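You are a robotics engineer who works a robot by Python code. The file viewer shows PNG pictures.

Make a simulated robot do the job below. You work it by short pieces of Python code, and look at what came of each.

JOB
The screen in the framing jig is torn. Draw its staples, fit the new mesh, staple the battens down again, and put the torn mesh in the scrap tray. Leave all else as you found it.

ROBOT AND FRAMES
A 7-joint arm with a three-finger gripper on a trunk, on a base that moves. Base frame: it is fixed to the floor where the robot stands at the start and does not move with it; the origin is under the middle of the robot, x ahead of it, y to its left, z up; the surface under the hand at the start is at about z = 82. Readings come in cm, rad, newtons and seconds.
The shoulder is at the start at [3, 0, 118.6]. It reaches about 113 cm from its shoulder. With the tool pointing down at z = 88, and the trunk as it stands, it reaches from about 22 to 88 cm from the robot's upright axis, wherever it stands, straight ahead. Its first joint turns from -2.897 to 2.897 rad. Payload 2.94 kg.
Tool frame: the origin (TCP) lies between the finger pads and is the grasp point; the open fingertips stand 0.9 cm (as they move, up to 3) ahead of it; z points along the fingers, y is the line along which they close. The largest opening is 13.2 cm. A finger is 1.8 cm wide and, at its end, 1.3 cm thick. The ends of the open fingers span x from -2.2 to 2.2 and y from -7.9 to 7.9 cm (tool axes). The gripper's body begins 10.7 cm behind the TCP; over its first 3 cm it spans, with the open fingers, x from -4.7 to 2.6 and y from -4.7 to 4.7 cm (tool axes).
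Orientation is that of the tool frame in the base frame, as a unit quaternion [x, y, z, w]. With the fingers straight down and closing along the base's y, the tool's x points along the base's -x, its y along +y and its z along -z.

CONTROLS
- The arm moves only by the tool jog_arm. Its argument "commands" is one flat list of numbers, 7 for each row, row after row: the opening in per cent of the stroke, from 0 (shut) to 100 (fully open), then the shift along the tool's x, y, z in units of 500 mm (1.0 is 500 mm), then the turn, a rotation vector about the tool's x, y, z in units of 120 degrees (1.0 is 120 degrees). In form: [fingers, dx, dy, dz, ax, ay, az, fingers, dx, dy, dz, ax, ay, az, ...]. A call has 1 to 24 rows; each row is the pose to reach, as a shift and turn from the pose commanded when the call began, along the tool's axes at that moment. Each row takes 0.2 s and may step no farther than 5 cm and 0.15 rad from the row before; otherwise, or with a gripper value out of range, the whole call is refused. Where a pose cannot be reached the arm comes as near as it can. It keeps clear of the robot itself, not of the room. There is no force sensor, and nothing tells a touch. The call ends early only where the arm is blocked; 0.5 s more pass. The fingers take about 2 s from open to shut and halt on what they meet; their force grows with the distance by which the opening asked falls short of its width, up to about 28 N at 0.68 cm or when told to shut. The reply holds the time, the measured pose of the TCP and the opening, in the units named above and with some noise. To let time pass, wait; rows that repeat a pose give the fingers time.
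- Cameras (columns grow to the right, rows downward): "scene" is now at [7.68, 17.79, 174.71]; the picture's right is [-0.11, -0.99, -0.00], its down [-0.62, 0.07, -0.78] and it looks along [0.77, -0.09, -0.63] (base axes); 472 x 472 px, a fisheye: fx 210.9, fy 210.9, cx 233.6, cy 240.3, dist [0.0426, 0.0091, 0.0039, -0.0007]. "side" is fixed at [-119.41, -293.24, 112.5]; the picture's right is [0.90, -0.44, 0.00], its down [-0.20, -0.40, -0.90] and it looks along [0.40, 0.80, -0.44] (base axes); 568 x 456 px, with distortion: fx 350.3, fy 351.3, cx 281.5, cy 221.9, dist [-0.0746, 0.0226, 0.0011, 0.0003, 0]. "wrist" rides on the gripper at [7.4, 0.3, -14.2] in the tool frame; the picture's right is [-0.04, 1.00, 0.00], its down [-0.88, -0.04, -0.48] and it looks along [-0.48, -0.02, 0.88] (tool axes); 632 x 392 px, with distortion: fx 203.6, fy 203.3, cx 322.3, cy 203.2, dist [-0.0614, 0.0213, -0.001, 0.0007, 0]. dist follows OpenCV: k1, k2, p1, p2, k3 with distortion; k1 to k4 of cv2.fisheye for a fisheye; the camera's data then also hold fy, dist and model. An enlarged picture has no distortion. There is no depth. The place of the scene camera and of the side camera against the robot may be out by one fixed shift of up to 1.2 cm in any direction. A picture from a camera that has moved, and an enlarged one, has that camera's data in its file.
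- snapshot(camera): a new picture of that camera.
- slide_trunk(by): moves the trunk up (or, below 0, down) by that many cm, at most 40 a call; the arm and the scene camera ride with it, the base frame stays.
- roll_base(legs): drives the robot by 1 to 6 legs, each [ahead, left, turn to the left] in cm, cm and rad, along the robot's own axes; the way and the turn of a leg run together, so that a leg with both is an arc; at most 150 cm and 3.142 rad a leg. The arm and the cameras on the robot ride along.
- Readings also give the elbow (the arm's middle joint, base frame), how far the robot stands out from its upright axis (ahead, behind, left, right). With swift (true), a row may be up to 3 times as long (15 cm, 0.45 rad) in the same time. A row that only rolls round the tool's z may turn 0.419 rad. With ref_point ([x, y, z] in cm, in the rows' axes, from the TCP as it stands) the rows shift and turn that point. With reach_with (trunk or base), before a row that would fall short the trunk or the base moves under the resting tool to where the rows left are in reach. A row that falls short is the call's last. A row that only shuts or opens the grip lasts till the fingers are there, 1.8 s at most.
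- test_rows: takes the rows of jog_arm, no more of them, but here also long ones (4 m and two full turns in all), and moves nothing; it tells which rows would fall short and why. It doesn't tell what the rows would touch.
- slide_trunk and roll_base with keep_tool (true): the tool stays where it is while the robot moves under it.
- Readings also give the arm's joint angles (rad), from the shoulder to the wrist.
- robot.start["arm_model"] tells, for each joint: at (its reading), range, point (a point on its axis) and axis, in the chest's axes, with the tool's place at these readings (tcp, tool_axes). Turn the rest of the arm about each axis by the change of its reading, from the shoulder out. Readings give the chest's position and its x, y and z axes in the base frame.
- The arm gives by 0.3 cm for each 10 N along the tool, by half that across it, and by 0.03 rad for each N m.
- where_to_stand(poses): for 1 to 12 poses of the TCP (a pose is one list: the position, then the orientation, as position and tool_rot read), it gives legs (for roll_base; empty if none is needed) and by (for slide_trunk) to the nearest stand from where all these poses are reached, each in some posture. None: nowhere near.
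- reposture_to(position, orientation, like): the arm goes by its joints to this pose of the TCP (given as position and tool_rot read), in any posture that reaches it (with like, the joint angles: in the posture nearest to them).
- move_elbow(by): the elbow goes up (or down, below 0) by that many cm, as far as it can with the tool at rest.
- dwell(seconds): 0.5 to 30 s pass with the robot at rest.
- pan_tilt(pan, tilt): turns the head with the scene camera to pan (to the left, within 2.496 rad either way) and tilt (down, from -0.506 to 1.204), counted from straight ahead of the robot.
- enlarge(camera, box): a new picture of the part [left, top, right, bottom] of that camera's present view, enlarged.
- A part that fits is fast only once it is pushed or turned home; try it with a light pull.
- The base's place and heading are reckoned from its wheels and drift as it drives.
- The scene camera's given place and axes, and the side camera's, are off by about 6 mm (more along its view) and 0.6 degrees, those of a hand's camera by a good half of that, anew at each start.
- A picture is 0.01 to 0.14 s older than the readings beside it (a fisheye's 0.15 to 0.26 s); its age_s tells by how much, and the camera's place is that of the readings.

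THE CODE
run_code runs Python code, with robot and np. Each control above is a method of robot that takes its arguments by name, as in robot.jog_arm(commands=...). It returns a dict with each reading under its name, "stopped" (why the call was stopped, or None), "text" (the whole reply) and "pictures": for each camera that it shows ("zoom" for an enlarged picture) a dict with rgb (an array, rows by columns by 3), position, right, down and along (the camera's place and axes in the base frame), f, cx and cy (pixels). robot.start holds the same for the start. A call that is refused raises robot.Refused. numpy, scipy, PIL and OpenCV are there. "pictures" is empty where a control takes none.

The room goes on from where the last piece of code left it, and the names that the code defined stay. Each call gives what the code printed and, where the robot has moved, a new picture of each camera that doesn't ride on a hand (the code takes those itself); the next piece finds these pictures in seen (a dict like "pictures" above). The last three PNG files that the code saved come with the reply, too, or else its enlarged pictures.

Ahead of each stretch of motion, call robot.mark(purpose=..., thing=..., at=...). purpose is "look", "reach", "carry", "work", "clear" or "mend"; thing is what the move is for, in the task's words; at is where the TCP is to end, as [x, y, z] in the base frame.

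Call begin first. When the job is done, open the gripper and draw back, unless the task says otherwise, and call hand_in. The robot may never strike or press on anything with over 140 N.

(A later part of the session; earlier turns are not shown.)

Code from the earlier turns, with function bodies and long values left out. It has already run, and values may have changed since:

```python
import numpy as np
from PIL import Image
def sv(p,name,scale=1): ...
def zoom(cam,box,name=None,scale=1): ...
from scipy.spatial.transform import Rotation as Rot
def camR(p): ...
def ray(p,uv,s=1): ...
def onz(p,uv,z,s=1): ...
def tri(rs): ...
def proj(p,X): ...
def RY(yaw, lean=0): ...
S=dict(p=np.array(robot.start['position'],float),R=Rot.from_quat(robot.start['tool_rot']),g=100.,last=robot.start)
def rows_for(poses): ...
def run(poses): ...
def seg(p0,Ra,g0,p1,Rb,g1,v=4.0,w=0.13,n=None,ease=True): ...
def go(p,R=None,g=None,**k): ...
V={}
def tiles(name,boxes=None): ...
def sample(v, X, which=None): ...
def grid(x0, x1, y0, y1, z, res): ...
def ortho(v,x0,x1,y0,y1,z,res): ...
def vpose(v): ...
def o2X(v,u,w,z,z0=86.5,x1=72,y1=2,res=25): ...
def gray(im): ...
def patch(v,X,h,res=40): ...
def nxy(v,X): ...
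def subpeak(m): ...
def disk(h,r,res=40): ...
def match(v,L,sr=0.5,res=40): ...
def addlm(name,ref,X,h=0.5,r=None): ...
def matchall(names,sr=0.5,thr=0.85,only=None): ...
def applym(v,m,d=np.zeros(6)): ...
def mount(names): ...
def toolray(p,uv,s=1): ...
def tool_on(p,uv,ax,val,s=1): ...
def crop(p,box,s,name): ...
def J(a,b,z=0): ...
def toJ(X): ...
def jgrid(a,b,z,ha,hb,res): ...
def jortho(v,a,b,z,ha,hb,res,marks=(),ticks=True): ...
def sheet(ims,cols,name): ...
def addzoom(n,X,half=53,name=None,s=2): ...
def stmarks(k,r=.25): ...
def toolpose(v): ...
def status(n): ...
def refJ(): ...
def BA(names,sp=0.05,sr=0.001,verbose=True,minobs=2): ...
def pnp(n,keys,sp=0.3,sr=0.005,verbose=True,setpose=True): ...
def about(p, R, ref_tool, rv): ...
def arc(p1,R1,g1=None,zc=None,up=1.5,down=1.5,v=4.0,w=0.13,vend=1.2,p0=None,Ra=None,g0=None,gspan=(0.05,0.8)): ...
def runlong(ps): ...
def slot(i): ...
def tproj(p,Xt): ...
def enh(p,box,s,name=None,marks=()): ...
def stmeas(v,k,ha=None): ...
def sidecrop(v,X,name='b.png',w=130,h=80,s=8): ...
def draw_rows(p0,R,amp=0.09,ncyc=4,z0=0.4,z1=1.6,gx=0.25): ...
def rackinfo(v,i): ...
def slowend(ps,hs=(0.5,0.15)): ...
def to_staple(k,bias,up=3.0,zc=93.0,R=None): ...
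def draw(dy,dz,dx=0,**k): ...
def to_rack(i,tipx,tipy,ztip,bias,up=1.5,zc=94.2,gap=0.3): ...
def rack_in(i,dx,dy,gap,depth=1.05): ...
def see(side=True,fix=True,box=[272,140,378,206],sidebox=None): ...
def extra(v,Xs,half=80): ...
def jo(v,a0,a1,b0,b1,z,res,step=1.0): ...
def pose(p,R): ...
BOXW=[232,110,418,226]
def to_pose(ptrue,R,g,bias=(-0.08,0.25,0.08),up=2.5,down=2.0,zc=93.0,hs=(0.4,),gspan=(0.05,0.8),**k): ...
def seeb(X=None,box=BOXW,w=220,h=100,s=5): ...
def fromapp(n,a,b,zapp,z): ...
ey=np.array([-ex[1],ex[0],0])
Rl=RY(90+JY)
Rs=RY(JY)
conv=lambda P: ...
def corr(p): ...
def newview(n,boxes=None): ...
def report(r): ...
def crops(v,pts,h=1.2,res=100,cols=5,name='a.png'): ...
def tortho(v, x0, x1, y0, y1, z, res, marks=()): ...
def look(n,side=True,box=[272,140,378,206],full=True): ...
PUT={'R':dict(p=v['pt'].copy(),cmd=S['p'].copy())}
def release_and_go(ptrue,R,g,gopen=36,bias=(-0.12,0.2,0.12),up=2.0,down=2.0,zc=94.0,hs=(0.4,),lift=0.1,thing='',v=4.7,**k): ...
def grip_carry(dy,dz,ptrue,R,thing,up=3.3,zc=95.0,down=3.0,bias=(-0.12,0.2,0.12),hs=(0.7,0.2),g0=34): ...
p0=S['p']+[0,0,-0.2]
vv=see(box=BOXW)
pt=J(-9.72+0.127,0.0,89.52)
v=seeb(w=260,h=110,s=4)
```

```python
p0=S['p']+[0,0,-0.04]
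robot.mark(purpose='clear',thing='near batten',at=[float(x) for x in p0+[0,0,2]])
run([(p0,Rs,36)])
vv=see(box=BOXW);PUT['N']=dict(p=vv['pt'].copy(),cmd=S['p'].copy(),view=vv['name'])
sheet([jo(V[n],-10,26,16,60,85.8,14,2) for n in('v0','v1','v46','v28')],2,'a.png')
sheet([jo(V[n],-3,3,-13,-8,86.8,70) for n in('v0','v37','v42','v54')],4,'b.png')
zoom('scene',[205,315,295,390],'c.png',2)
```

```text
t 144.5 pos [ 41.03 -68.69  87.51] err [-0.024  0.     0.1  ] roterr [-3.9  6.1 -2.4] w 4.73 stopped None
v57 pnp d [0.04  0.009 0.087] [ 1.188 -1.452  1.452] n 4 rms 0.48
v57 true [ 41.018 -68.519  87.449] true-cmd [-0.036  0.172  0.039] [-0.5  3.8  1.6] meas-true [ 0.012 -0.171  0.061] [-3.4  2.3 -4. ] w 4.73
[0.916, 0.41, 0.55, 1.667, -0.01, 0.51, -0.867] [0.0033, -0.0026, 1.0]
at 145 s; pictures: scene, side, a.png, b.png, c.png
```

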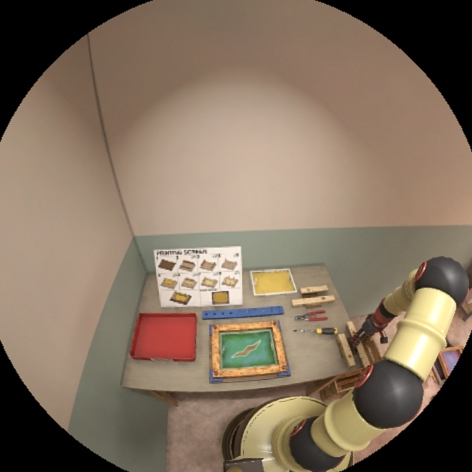

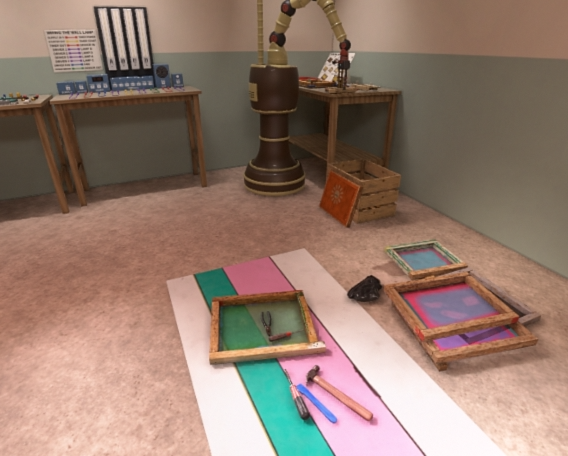

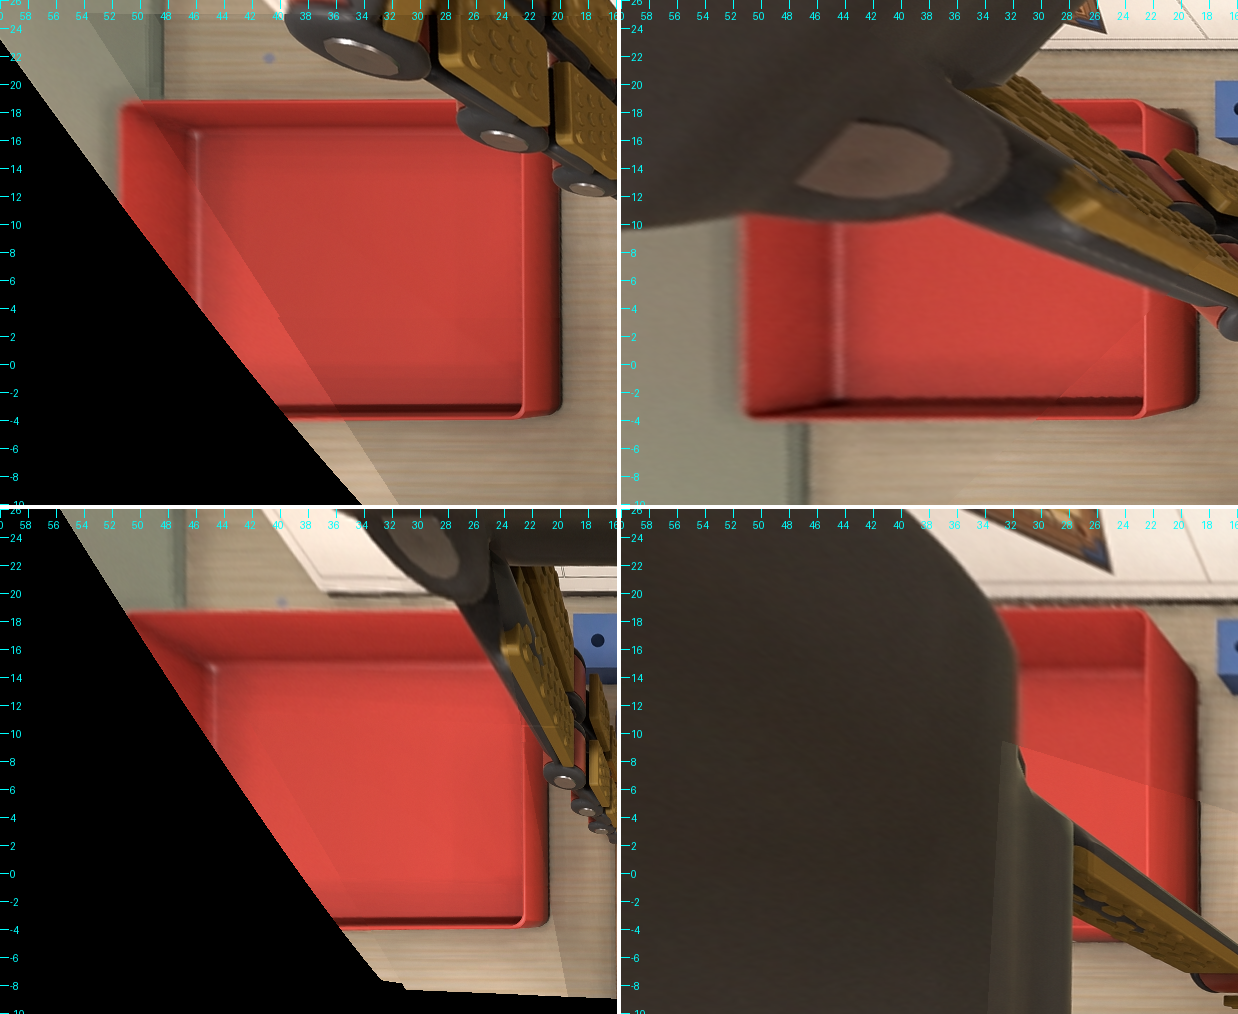

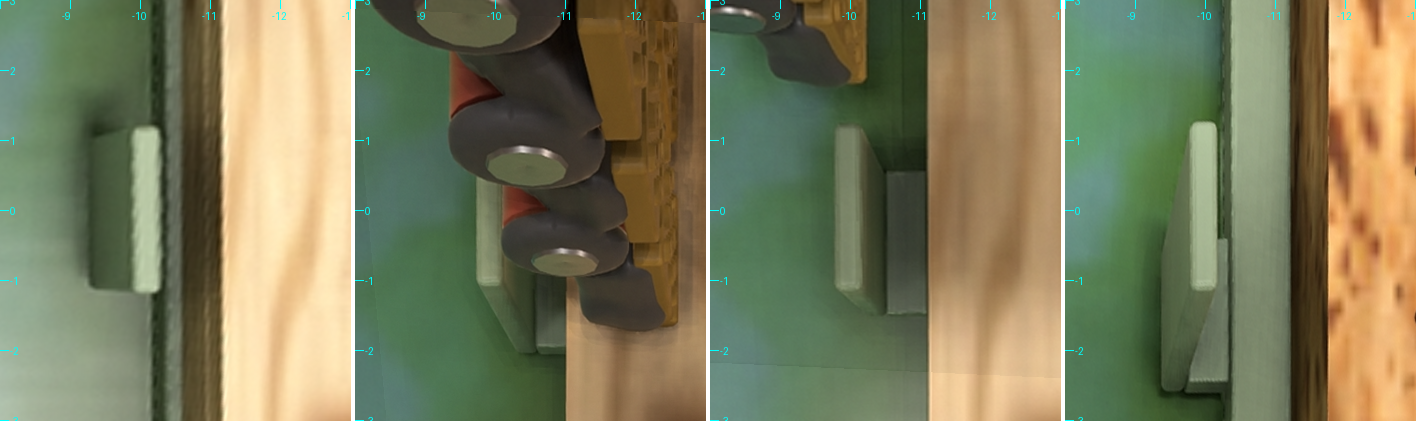

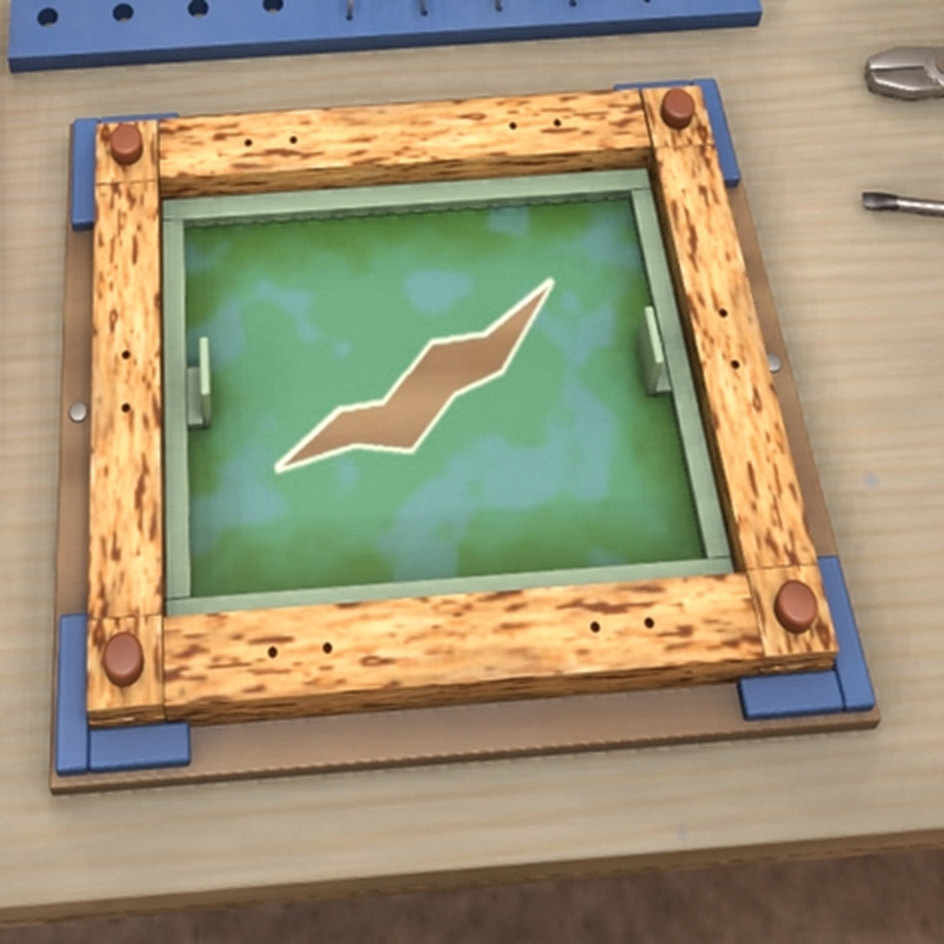

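```python
p=robot.snapshot(camera='scene')['pictures']['scene'];sv(p,'a.png',2)
z1=zoom('scene',[200,310,300,395],'b.png',2)
p=robot.snapshot(camera='side')['pictures']['side']
u,w=proj(p,J(0,0,85))[0];print(u,w)
z2=zoom('side',[int(u-50),int(w-35),int(u+50),int(w+35)],'c.png',2)
```

```text
313.4125385354664 86.4447783031695
at 145 s; pictures: a.png, b.png, c.png
```

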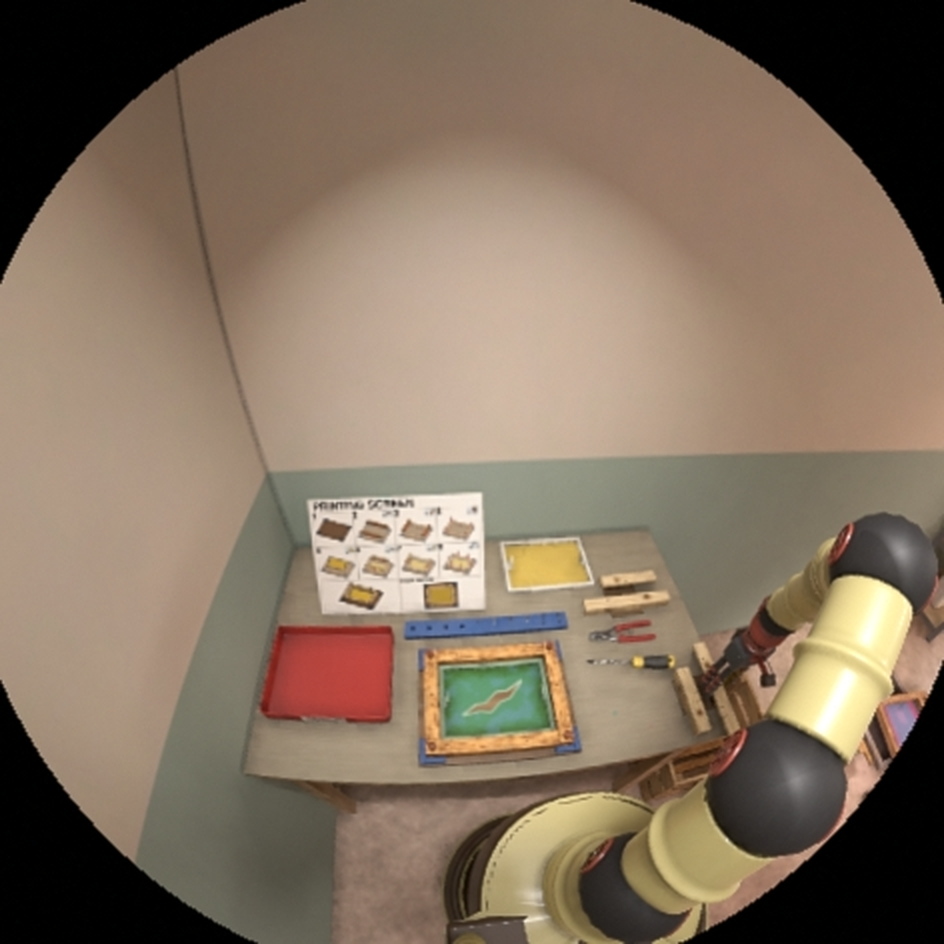

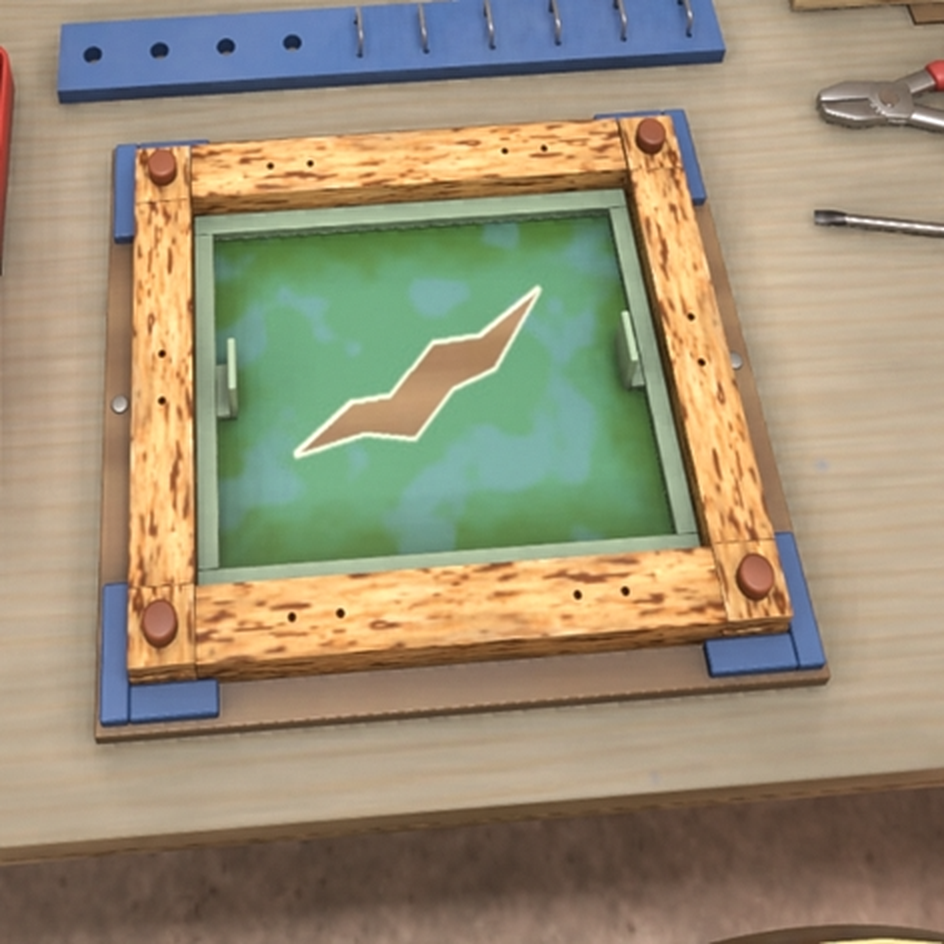

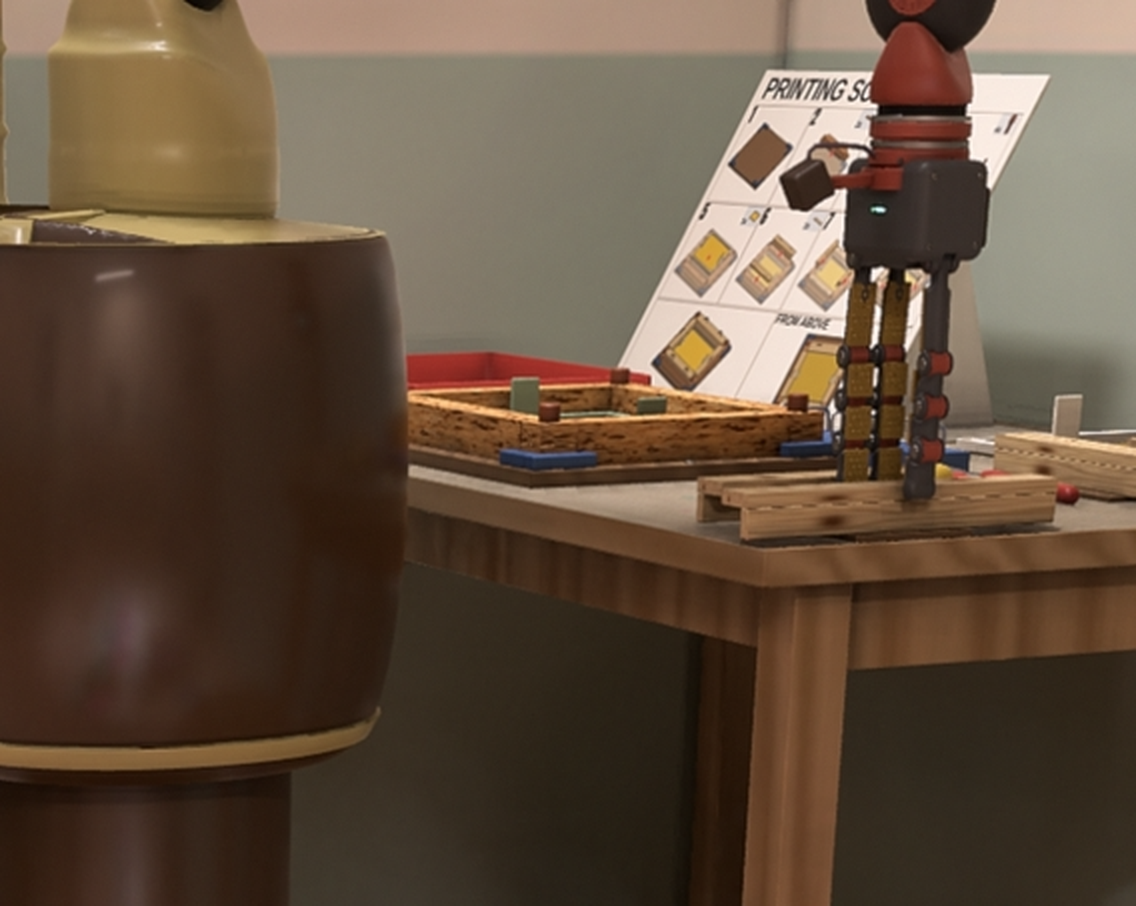

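```python
GT=np.array([0.295,0.127,0])
tgt=J(0.05,-9.78-0.127,90.3)
robot.mark(purpose='reach',thing='torn mesh',at=[float(x) for x in J(0.05,-9.9,87.9)])
r=to_pose(tgt,Rs,9,bias=(-0.08,0.2,0.1),up=2.2,down=1.5,zc=93.0,hs=(0.4,),v=4.7)
v=seeb(w=180,h=100,s=6)
print(toJ(v['pt']))
```

```text
13
t 148.3 pos [ 48.   -27.25  90.34] err [-0.163  0.035  0.14 ] roterr [ 4.   1.9 -2.4] w 1.2 stopped None
v58 pnp d [0.001 0.071 0.031] [1.273 1.226 0.336] n 7 rms 0.19
v58 true [ 47.991 -27.28   90.236] true-cmd [-0.172  0.006  0.036] [ 4.6  2.8 -0.6] meas-true [0.009 0.03  0.104] [-0.6 -0.9 -1.8] w 1.2
[0.044, 0.105, 0.654, 2.009, 0.01, 0.374, -0.014] [0.0036, 0.0008, 1.0]
[ -0.035 -10.105  90.236]
at 148 s; pictures: scene, side, a.png, b.png
```

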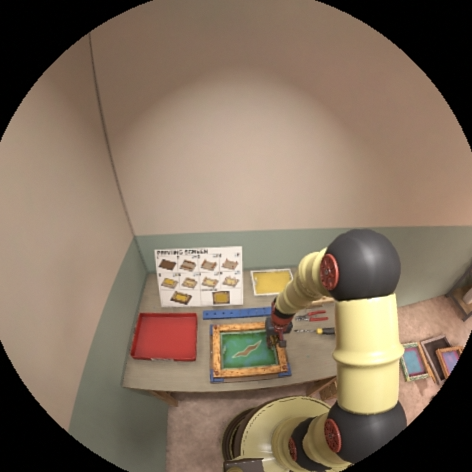

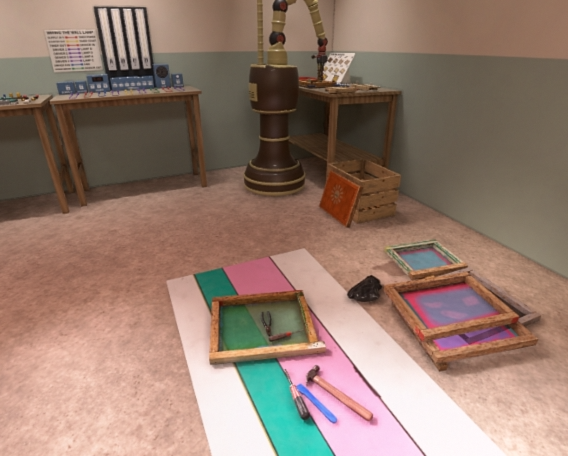

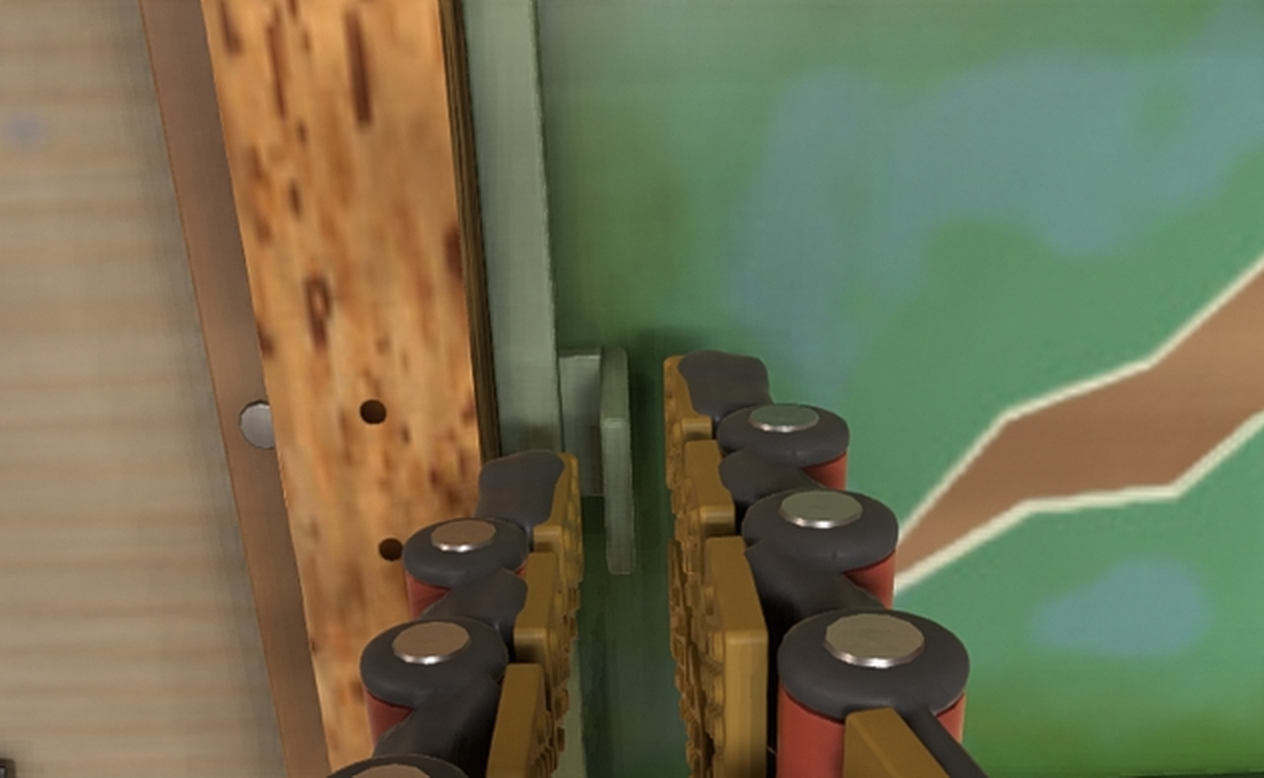

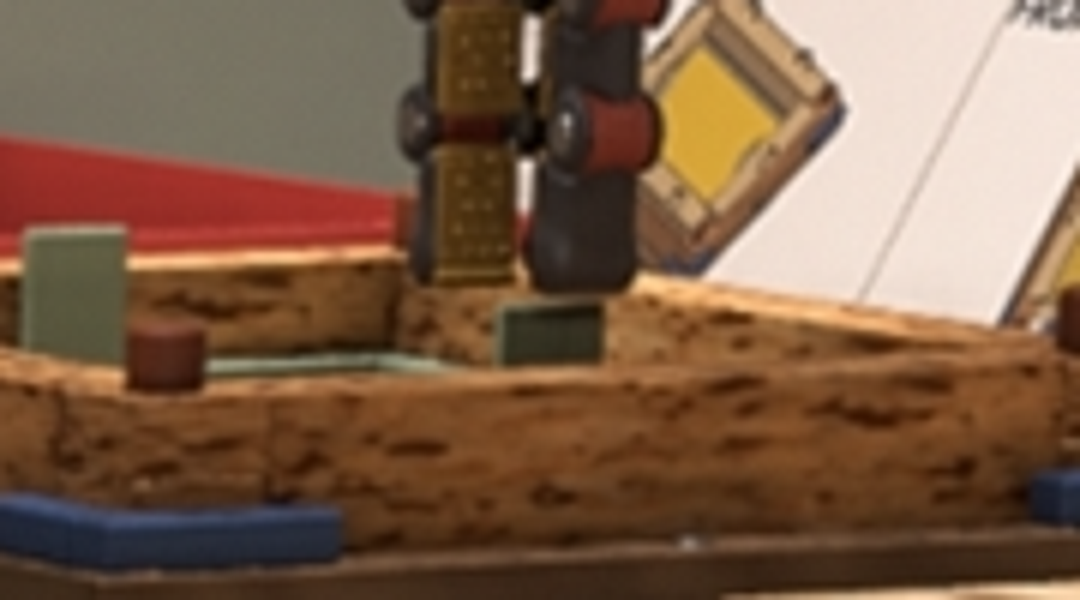

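```python
p=v['t'][0]
zt=v['pt'][2]-86.8;zf=v['pt'][2]-86.06
for nm,uv,z in [('tab near L',(603,420),zt),('tab near R',(630,420),zt),('tab far L',(607,572),zt),('tab far R',(634,572),zt),('frame edge',(474,400),zf),('frame edge',(480,460),zf),('thumb back',(480,462),3.05),('thumb pad',(577,456),3.05),('fing pad',(666,358),3.05),('hole n',(373,412),zf),('hole f',(391,549),zf)]:
    t=tool_on(p,uv,2,z,2);print(nm,t,toJ(v['pt']+v['Rt'].apply(t)))
```

```text
tab near L [ 1.117 -0.103  3.436] [ -1.163 -10.192  86.803]
tab near R [1.102 0.272 3.436] [-1.147 -9.817 86.805]
tab far L [-1.229 -0.152  3.436] [  1.184 -10.242  86.796]
tab far R [-1.246  0.245  3.436] [ 1.201 -9.844 86.797]
frame edge [ 1.235 -1.959  4.176] [ -1.284 -12.044  86.055]
frame edge [ 0.317 -1.955  4.176] [ -0.365 -12.041  86.052]
thumb back [ 0.717 -1.82   3.05 ] [ -0.762 -11.91   87.18 ]
thumb pad [ 0.749 -0.476  3.05 ] [ -0.793 -10.567  87.187]
fing pad [2.081 0.782 3.05 ] [-2.125 -9.308 87.196]
hole n [ 1.117 -3.433  4.176] [ -1.166 -13.518  86.048]
hole f [-1.062 -3.436  4.176] [  1.013 -13.522  86.041]
at 148 s; pictures: none, as the robot has not moved
```

```python
p0=S['p']+0.11*ey
ps=[(p0+[0,0,-0.3],Rs,9),(p0+[0,0,-1.1],Rs,9),(p0+[0,0,-1.9],Rs,9),(p0+[0,0,-2.3],Rs,9)]
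p1=p0+[0,0,-2.33]-0.1*ey
r=run(ps+[(p1,Rs,7),(p1,Rs,0),(p1,Rs,0)])
vg=seeb(w=180,h=100,s=6);print(toJ(vg['pt']))
assert 0.2<r['gripper_width']<0.6 and not r['stopped']
robot.mark(purpose='carry',thing='torn mesh',at=[float(x) for x in J(7.5,26.7,87.2)])
r=run([(p1+[0,0,h],Rs,0) for h in (0.4,1.2,2.3,3.6,4.9,5.8)])
v=seeb(X=J(0,0,88),w=400,h=170,s=3);print(toJ(v['pt']));sv(v['full'],'c.png',2)
```

```text
t 150.6 pos [ 48.03 -27.2   87.86] err [-0.134  0.075 -0.01 ] roterr [ 0.1  4.  -2.4] w 0.38 stopped None
v59 pnp d [-0.098  0.086 -0.033] [ 0.581  1.494 -0.521] n 5 rms 0.31
v59 true [ 47.984 -27.132  87.952] true-cmd [-0.179  0.143  0.082] [-0.3  3.3 -1.7] meas-true [ 0.046 -0.068 -0.092] [ 0.3  0.7 -0.8] w 0.38
[0.038, 0.147, 0.682, 1.99, 0.0, 0.323, 0.002] [0.0037, 0.0005, 1.0]
[-0.047 -9.958 87.952]
t 152.3 pos [ 48.14 -27.23  93.65] err [-0.024  0.045 -0.02 ] roterr [-1.9  4.  -4.4] w 0.38 stopped None
v60 pnp d [-0.069 -0.132  0.068] [-0.401  1.413 -0.376] n 12 rms 0.18
v60 true [ 48.126 -27.14   93.799] true-cmd [-0.038  0.135  0.129] [-0.9  3.8 -1.9] meas-true [ 0.014 -0.09  -0.149] [-1.   0.2 -2.5] w 0.38
[0.038, 0.045, 0.613, 2.032, -0.003, 0.452, 0.005] [0.0034, 0.0008, 1.0]
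[ 0.094 -9.96  93.799]
at 152 s; pictures: scene, side, a.png, b.png, c.png
```

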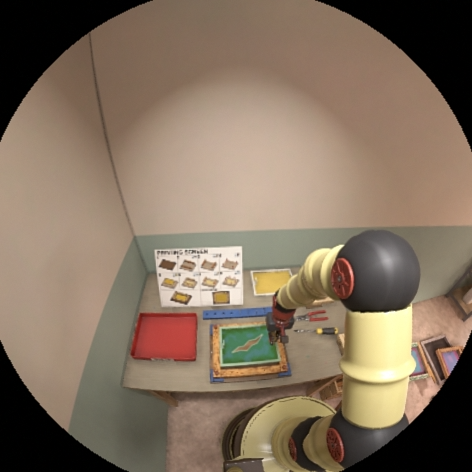

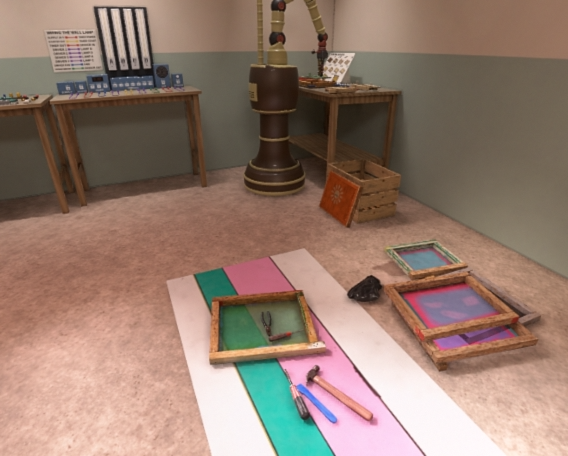

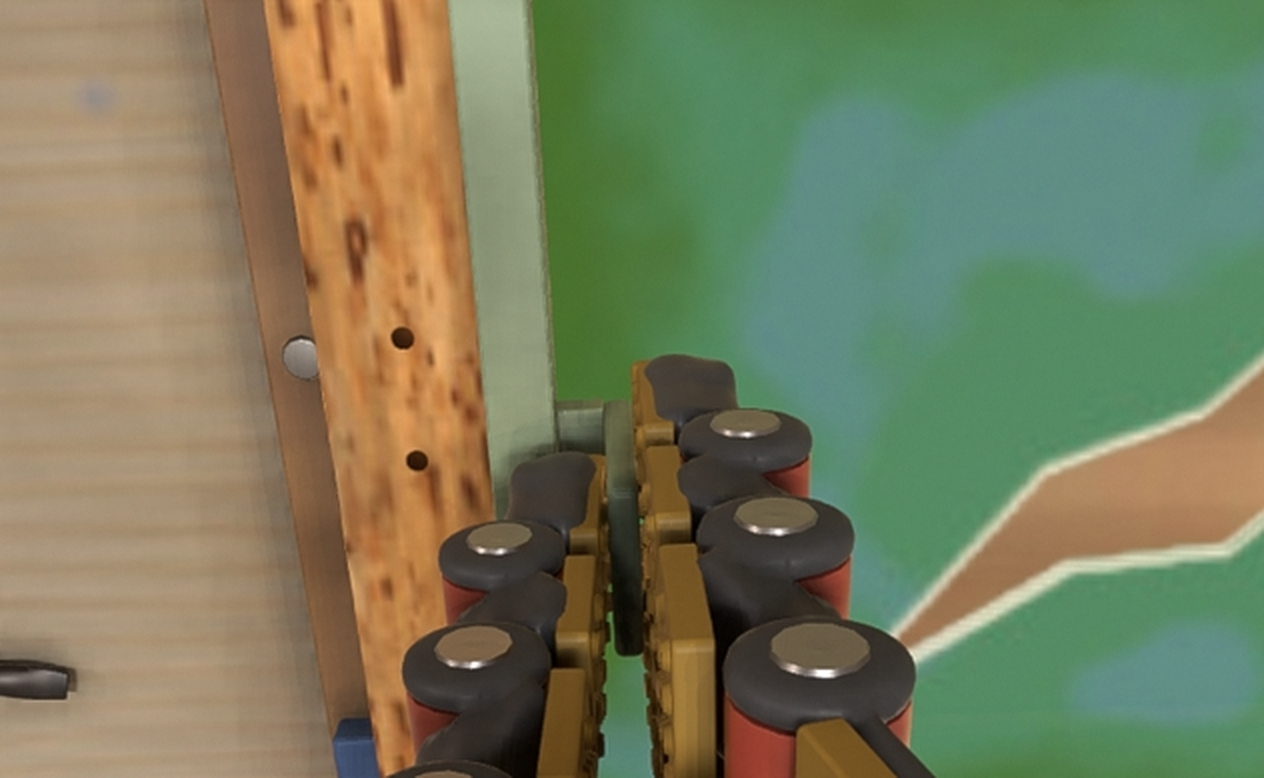

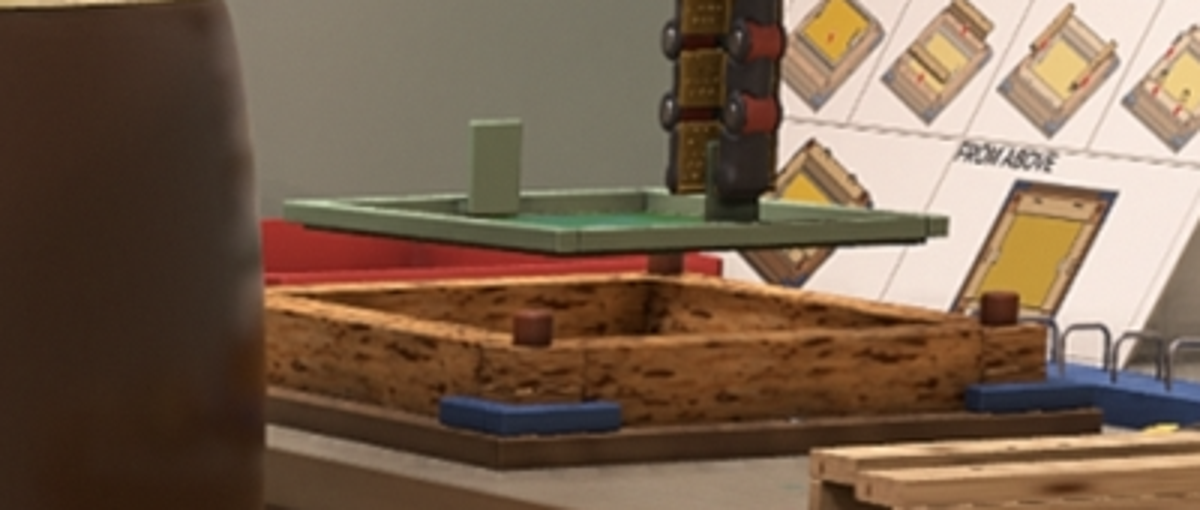

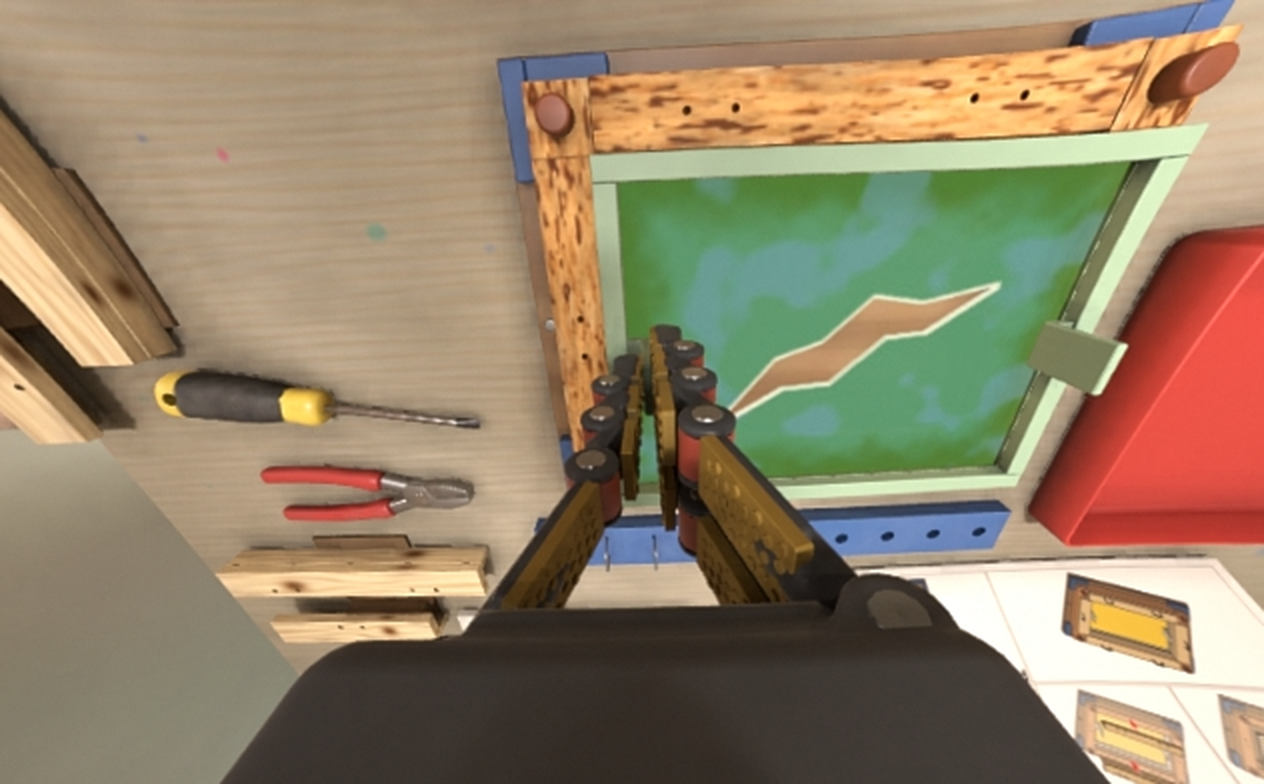

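```python
a=Image.fromarray(np.asarray(vg['full']['rgb']).astype(np.uint8)).resize((1264,784),Image.LANCZOS);a.save('a.png')
sc=zoom('scene',[120,300,215,375],'b.png',1.5)
print(sc['rgb'].shape)
im=jo(v,-8,24,16,48,85.8,25,step=2);im.save('c.png')
```

```text
(472, 472, 3)
at 152 s; pictures: a.png, b.png, c.png
```

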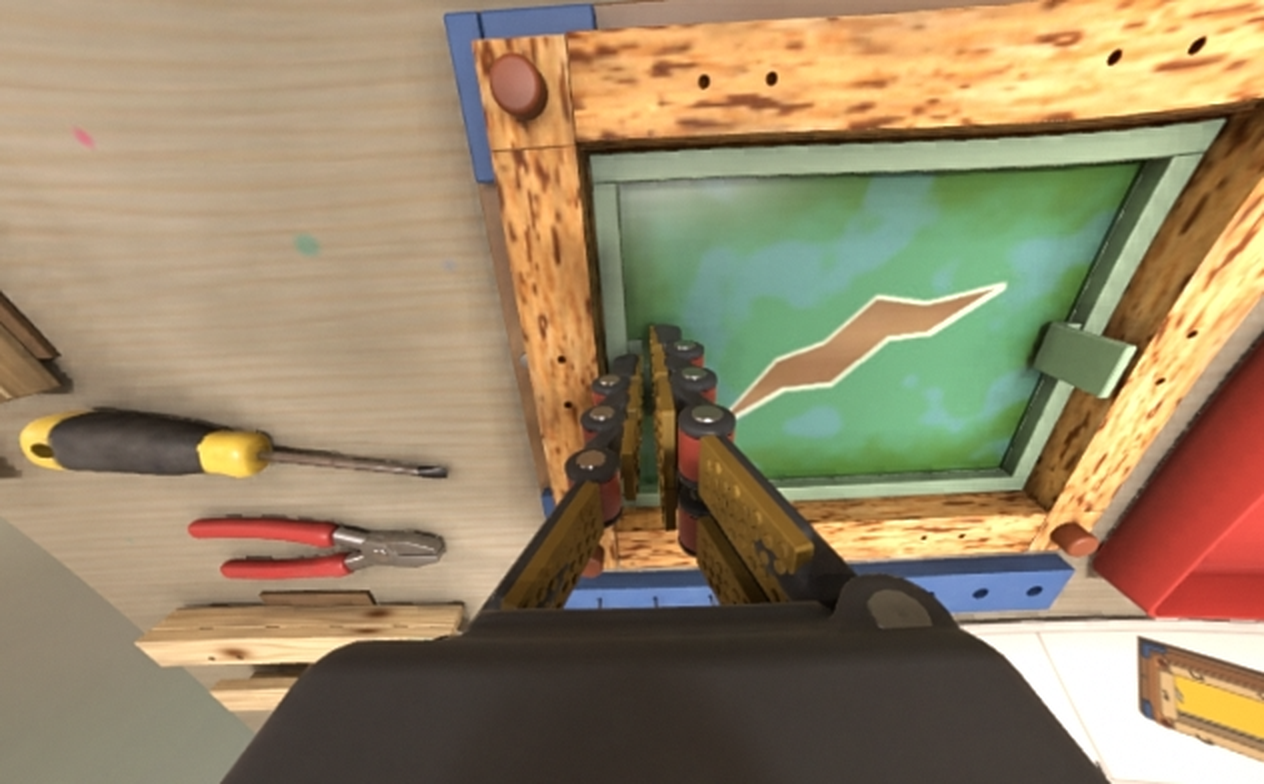

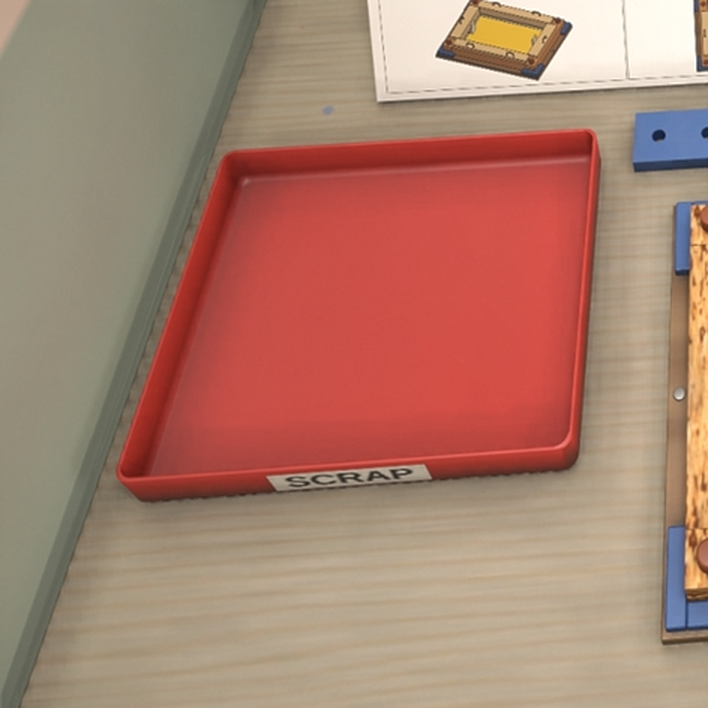

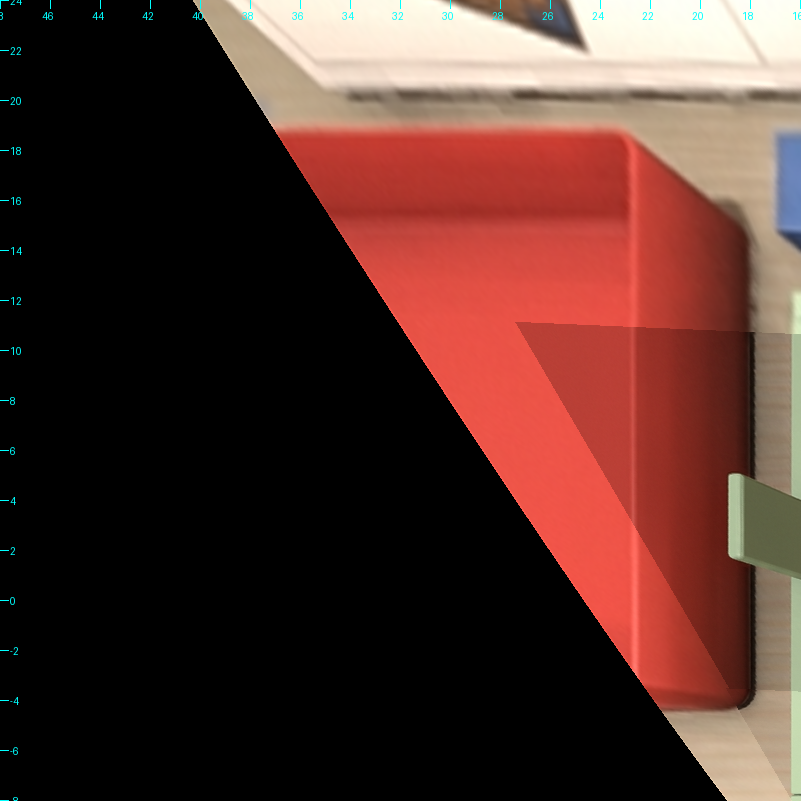

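```python
r=to_pose(J(7.45,26.65,87.25),Rs,0,bias=(-0.08,0.05,0.05),up=0.0,down=4.6,zc=94.3,hs=(1.0,0.35),v=4.5,vend=0.9)
v=see(box=BOXW);print(toJ(v['pt']));sv(v['full'],'a.png',2)
sc=zoom('scene',[120,300,215,375],'b.png',1.5)
```

```text
13
t 155.1 pos [56.97  9.29 87.38] err [0.039 0.172 0.18 ] roterr [ 0.1  4.  -2.4] w 0.38 stopped None
v61 pnp d [-0.062 -0.01  -0.028] [-0.447  0.392  0.144] n 4 rms 0.16
v61 true [56.988  9.314 87.283] true-cmd [0.057 0.196 0.083] [2.5 2.1 0.1] meas-true [-0.018 -0.024  0.097] [-2.4  1.9 -2.5] w 0.38
[-0.62, 0.517, 0.517, 1.496, 0.003, 0.609, 0.656] [0.0047, 0.0039, 1.0]
[ 7.582 26.801 87.283]
at 155 s; pictures: scene, side, a.png, b.png
```

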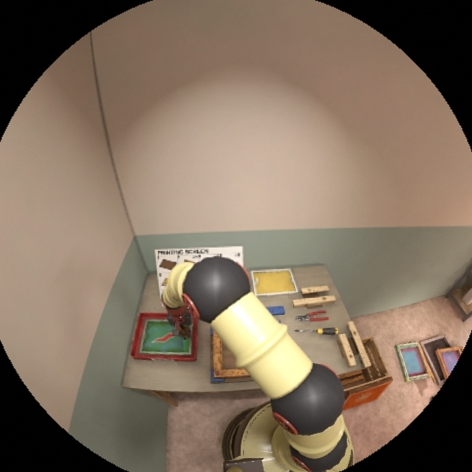

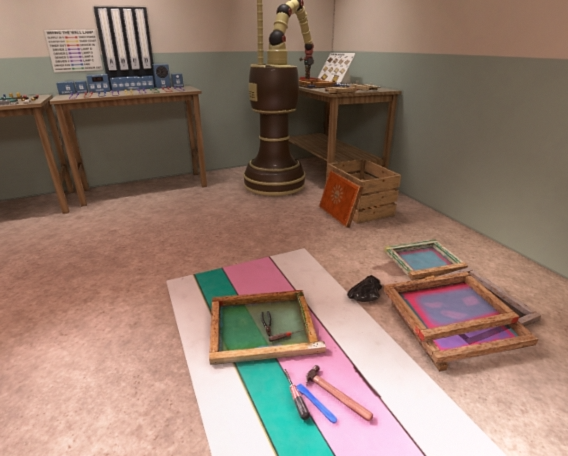

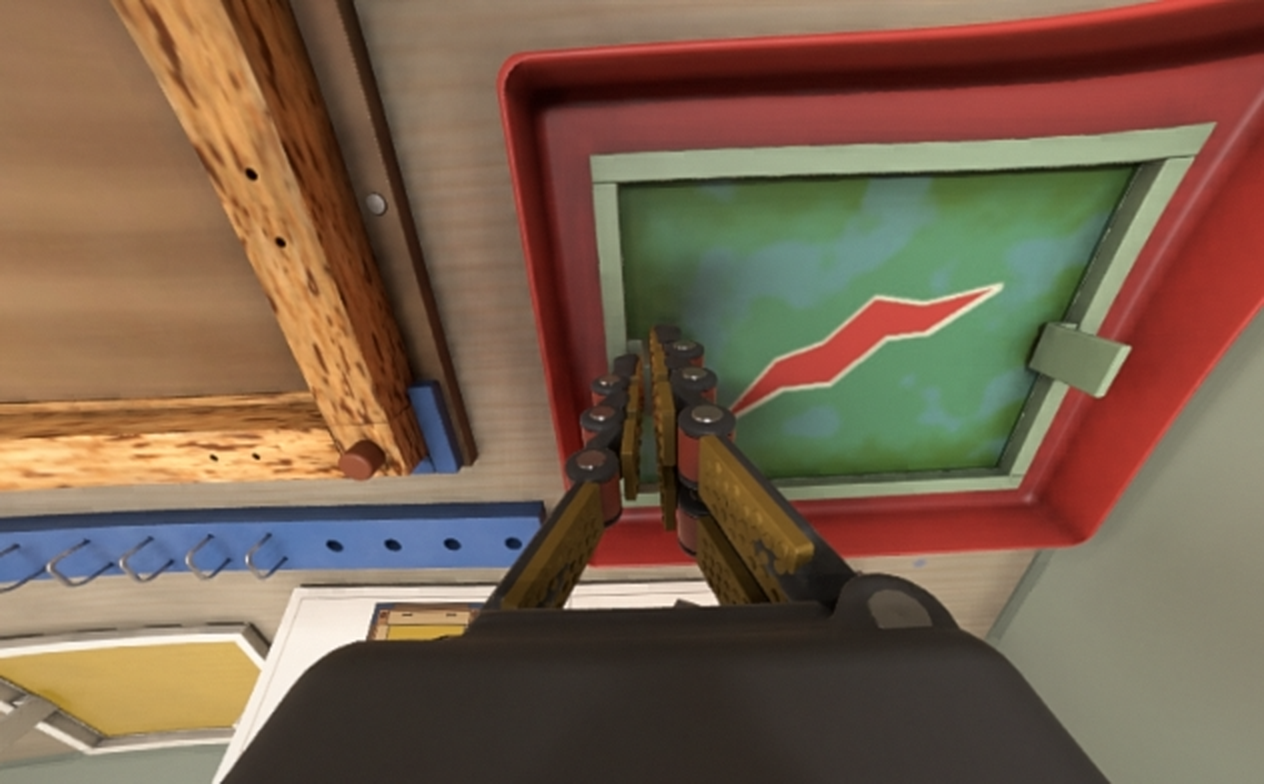

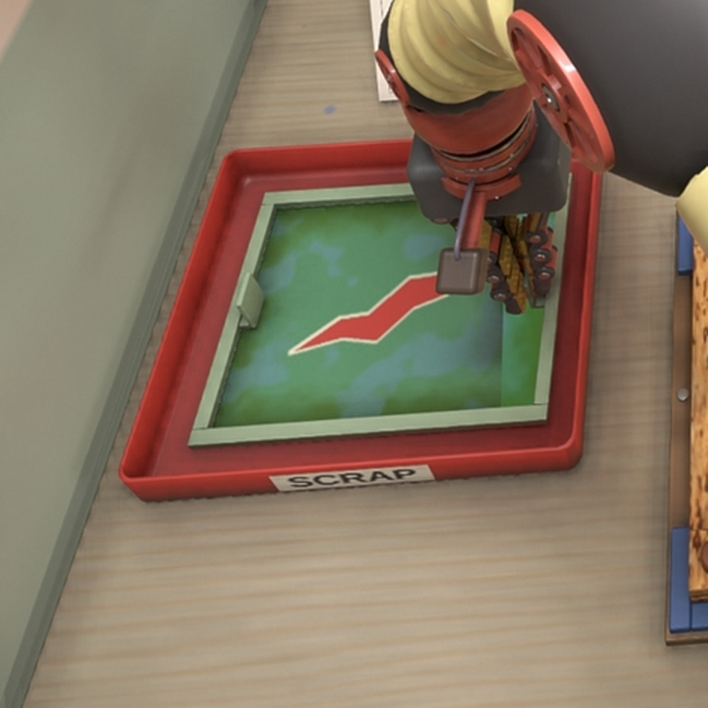

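```python
def arc(p1,R1,g1=None,zc=None,up=1.5,down=1.5,v=4.0,w=0.13,vend=1.2,p0=None,Ra=None,g0=None,gspan=(0.05,0.8),ctrl=None,rspan=(0.05,0.95)):
    """smooth path: straight up by `up`, over height zc, straight down by `down`; ctrl bends it sideways"""
    p0=S['p'] if p0 is None else np.array(p0,float);Ra=S['R'] if Ra is None else Ra;g0=S['g'] if g0 is None else g0
    g1=g0 if g1 is None else g1;p1=np.array(p1,float)
    a=p0+[0,0,up];b=p1+[0,0,down];zc=max(a[2],b[2])+1 if zc is None else zc
    t=np.linspace(0,1,200);h=t*t*t*(10-15*t+6*t*t)
    za=a[2]+(zc-a[2])*(1-(1-np.clip(t/.42,0,1))**2);zb=(b[2]-zc)*np.clip((t-.58)/.42,0,1)**2
    c=(a+b)/2 if ctrl is None else np.array(ctrl,float)
    xy=((1-h)**2)[:,None]*a[:2]+(2*h*(1-h))[:,None]*c[:2]+(h*h)[:,None]*b[:2]
    mid=np.c_[xy,za+zb]
    hr=np.clip((t-rspan[0])/(rspan[1]-rspan[0]),0,1)
    P=np.r_[np.linspace(p0,a,20),mid,np.linspace(b,p1,20)];Hh=np.r_[np.zeros(20),hr,np.ones(20)]
    rv=(R1*Ra.inv()).as_rotvec();ang=np.linalg.norm(rv)
    ds=np.linalg.norm(np.diff(P,axis=0),axis=1);s=np.r_[0,np.cumsum(ds)];de=np.minimum(s,s[-1]-s)[1:]
    vl=np.minimum(v,vend+0.7*de)
    dt=np.maximum(ds/vl,np.diff(Hh)*ang/w)+1e-9;T=np.r_[0,np.cumsum(dt)];n=int(np.ceil(T[-1]))
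    out=[]
    for k in range(1,n+1):
        tt=T[-1]*k/n;p=np.array([np.interp(tt,T,P[:,i]) for i in range(3)]);hh=np.interp(tt,T,Hh)
        gg=np.clip((hh-gspan[0])/(gspan[1]-gspan[0]),0,1)
        out.append((p,Rot.from_rotvec(rv*hh)*Ra,g0+(g1-g0)*gg))
    return out
robot.mark(purpose='clear',thing='torn mesh',at=[float(x) for x in S['p']+[0,0,3]])
run([(S['p']+[0,0,-0.1],Rs,0),(S['p']+[0,0,-0.1],Rs,12)])
robot.mark(purpose='reach',thing='new mesh',at=[float(x) for x in J(38.1,-28.5,86.85)])
r=to_pose(J(38.1,-28.53,89.5),Rs,15,bias=(-0.08,0.05,0.05),up=2.8,down=1.2,zc=94.0,hs=(0.4,),v=4.8,ctrl=J(14,-14))
v=seeb(w=180,h=100,s=6);print(toJ(v['pt']));sv(v['full'],'c.png',2)
```

```text
t 156.0 pos [57.09  9.3  87.18] err [0.159 0.182 0.08 ] roterr [ 0.1  4.  -4.4] w 1.59 stopped None
18
t 160.8 pos [ 85.58 -46.98  89.48] err [0.093 0.194 0.03 ] roterr [ 2.1  4.  -2.4] w 1.95 stopped None
v62 true [ 85.574 -46.944  89.577] true-cmd [0.088 0.231 0.127] [4.  5.3 0.2] meas-true [ 0.006 -0.036 -0.097] [-1.9 -1.4 -2.6] w 1.95
[0.272, 1.019, 0.223, 0.84, 0.003, 1.058, -0.234] [0.0069, -0.0008, 1.0]
[ 38.261 -28.343  89.577]
at 161 s; pictures: scene, side, a.png, b.png, c.png
```

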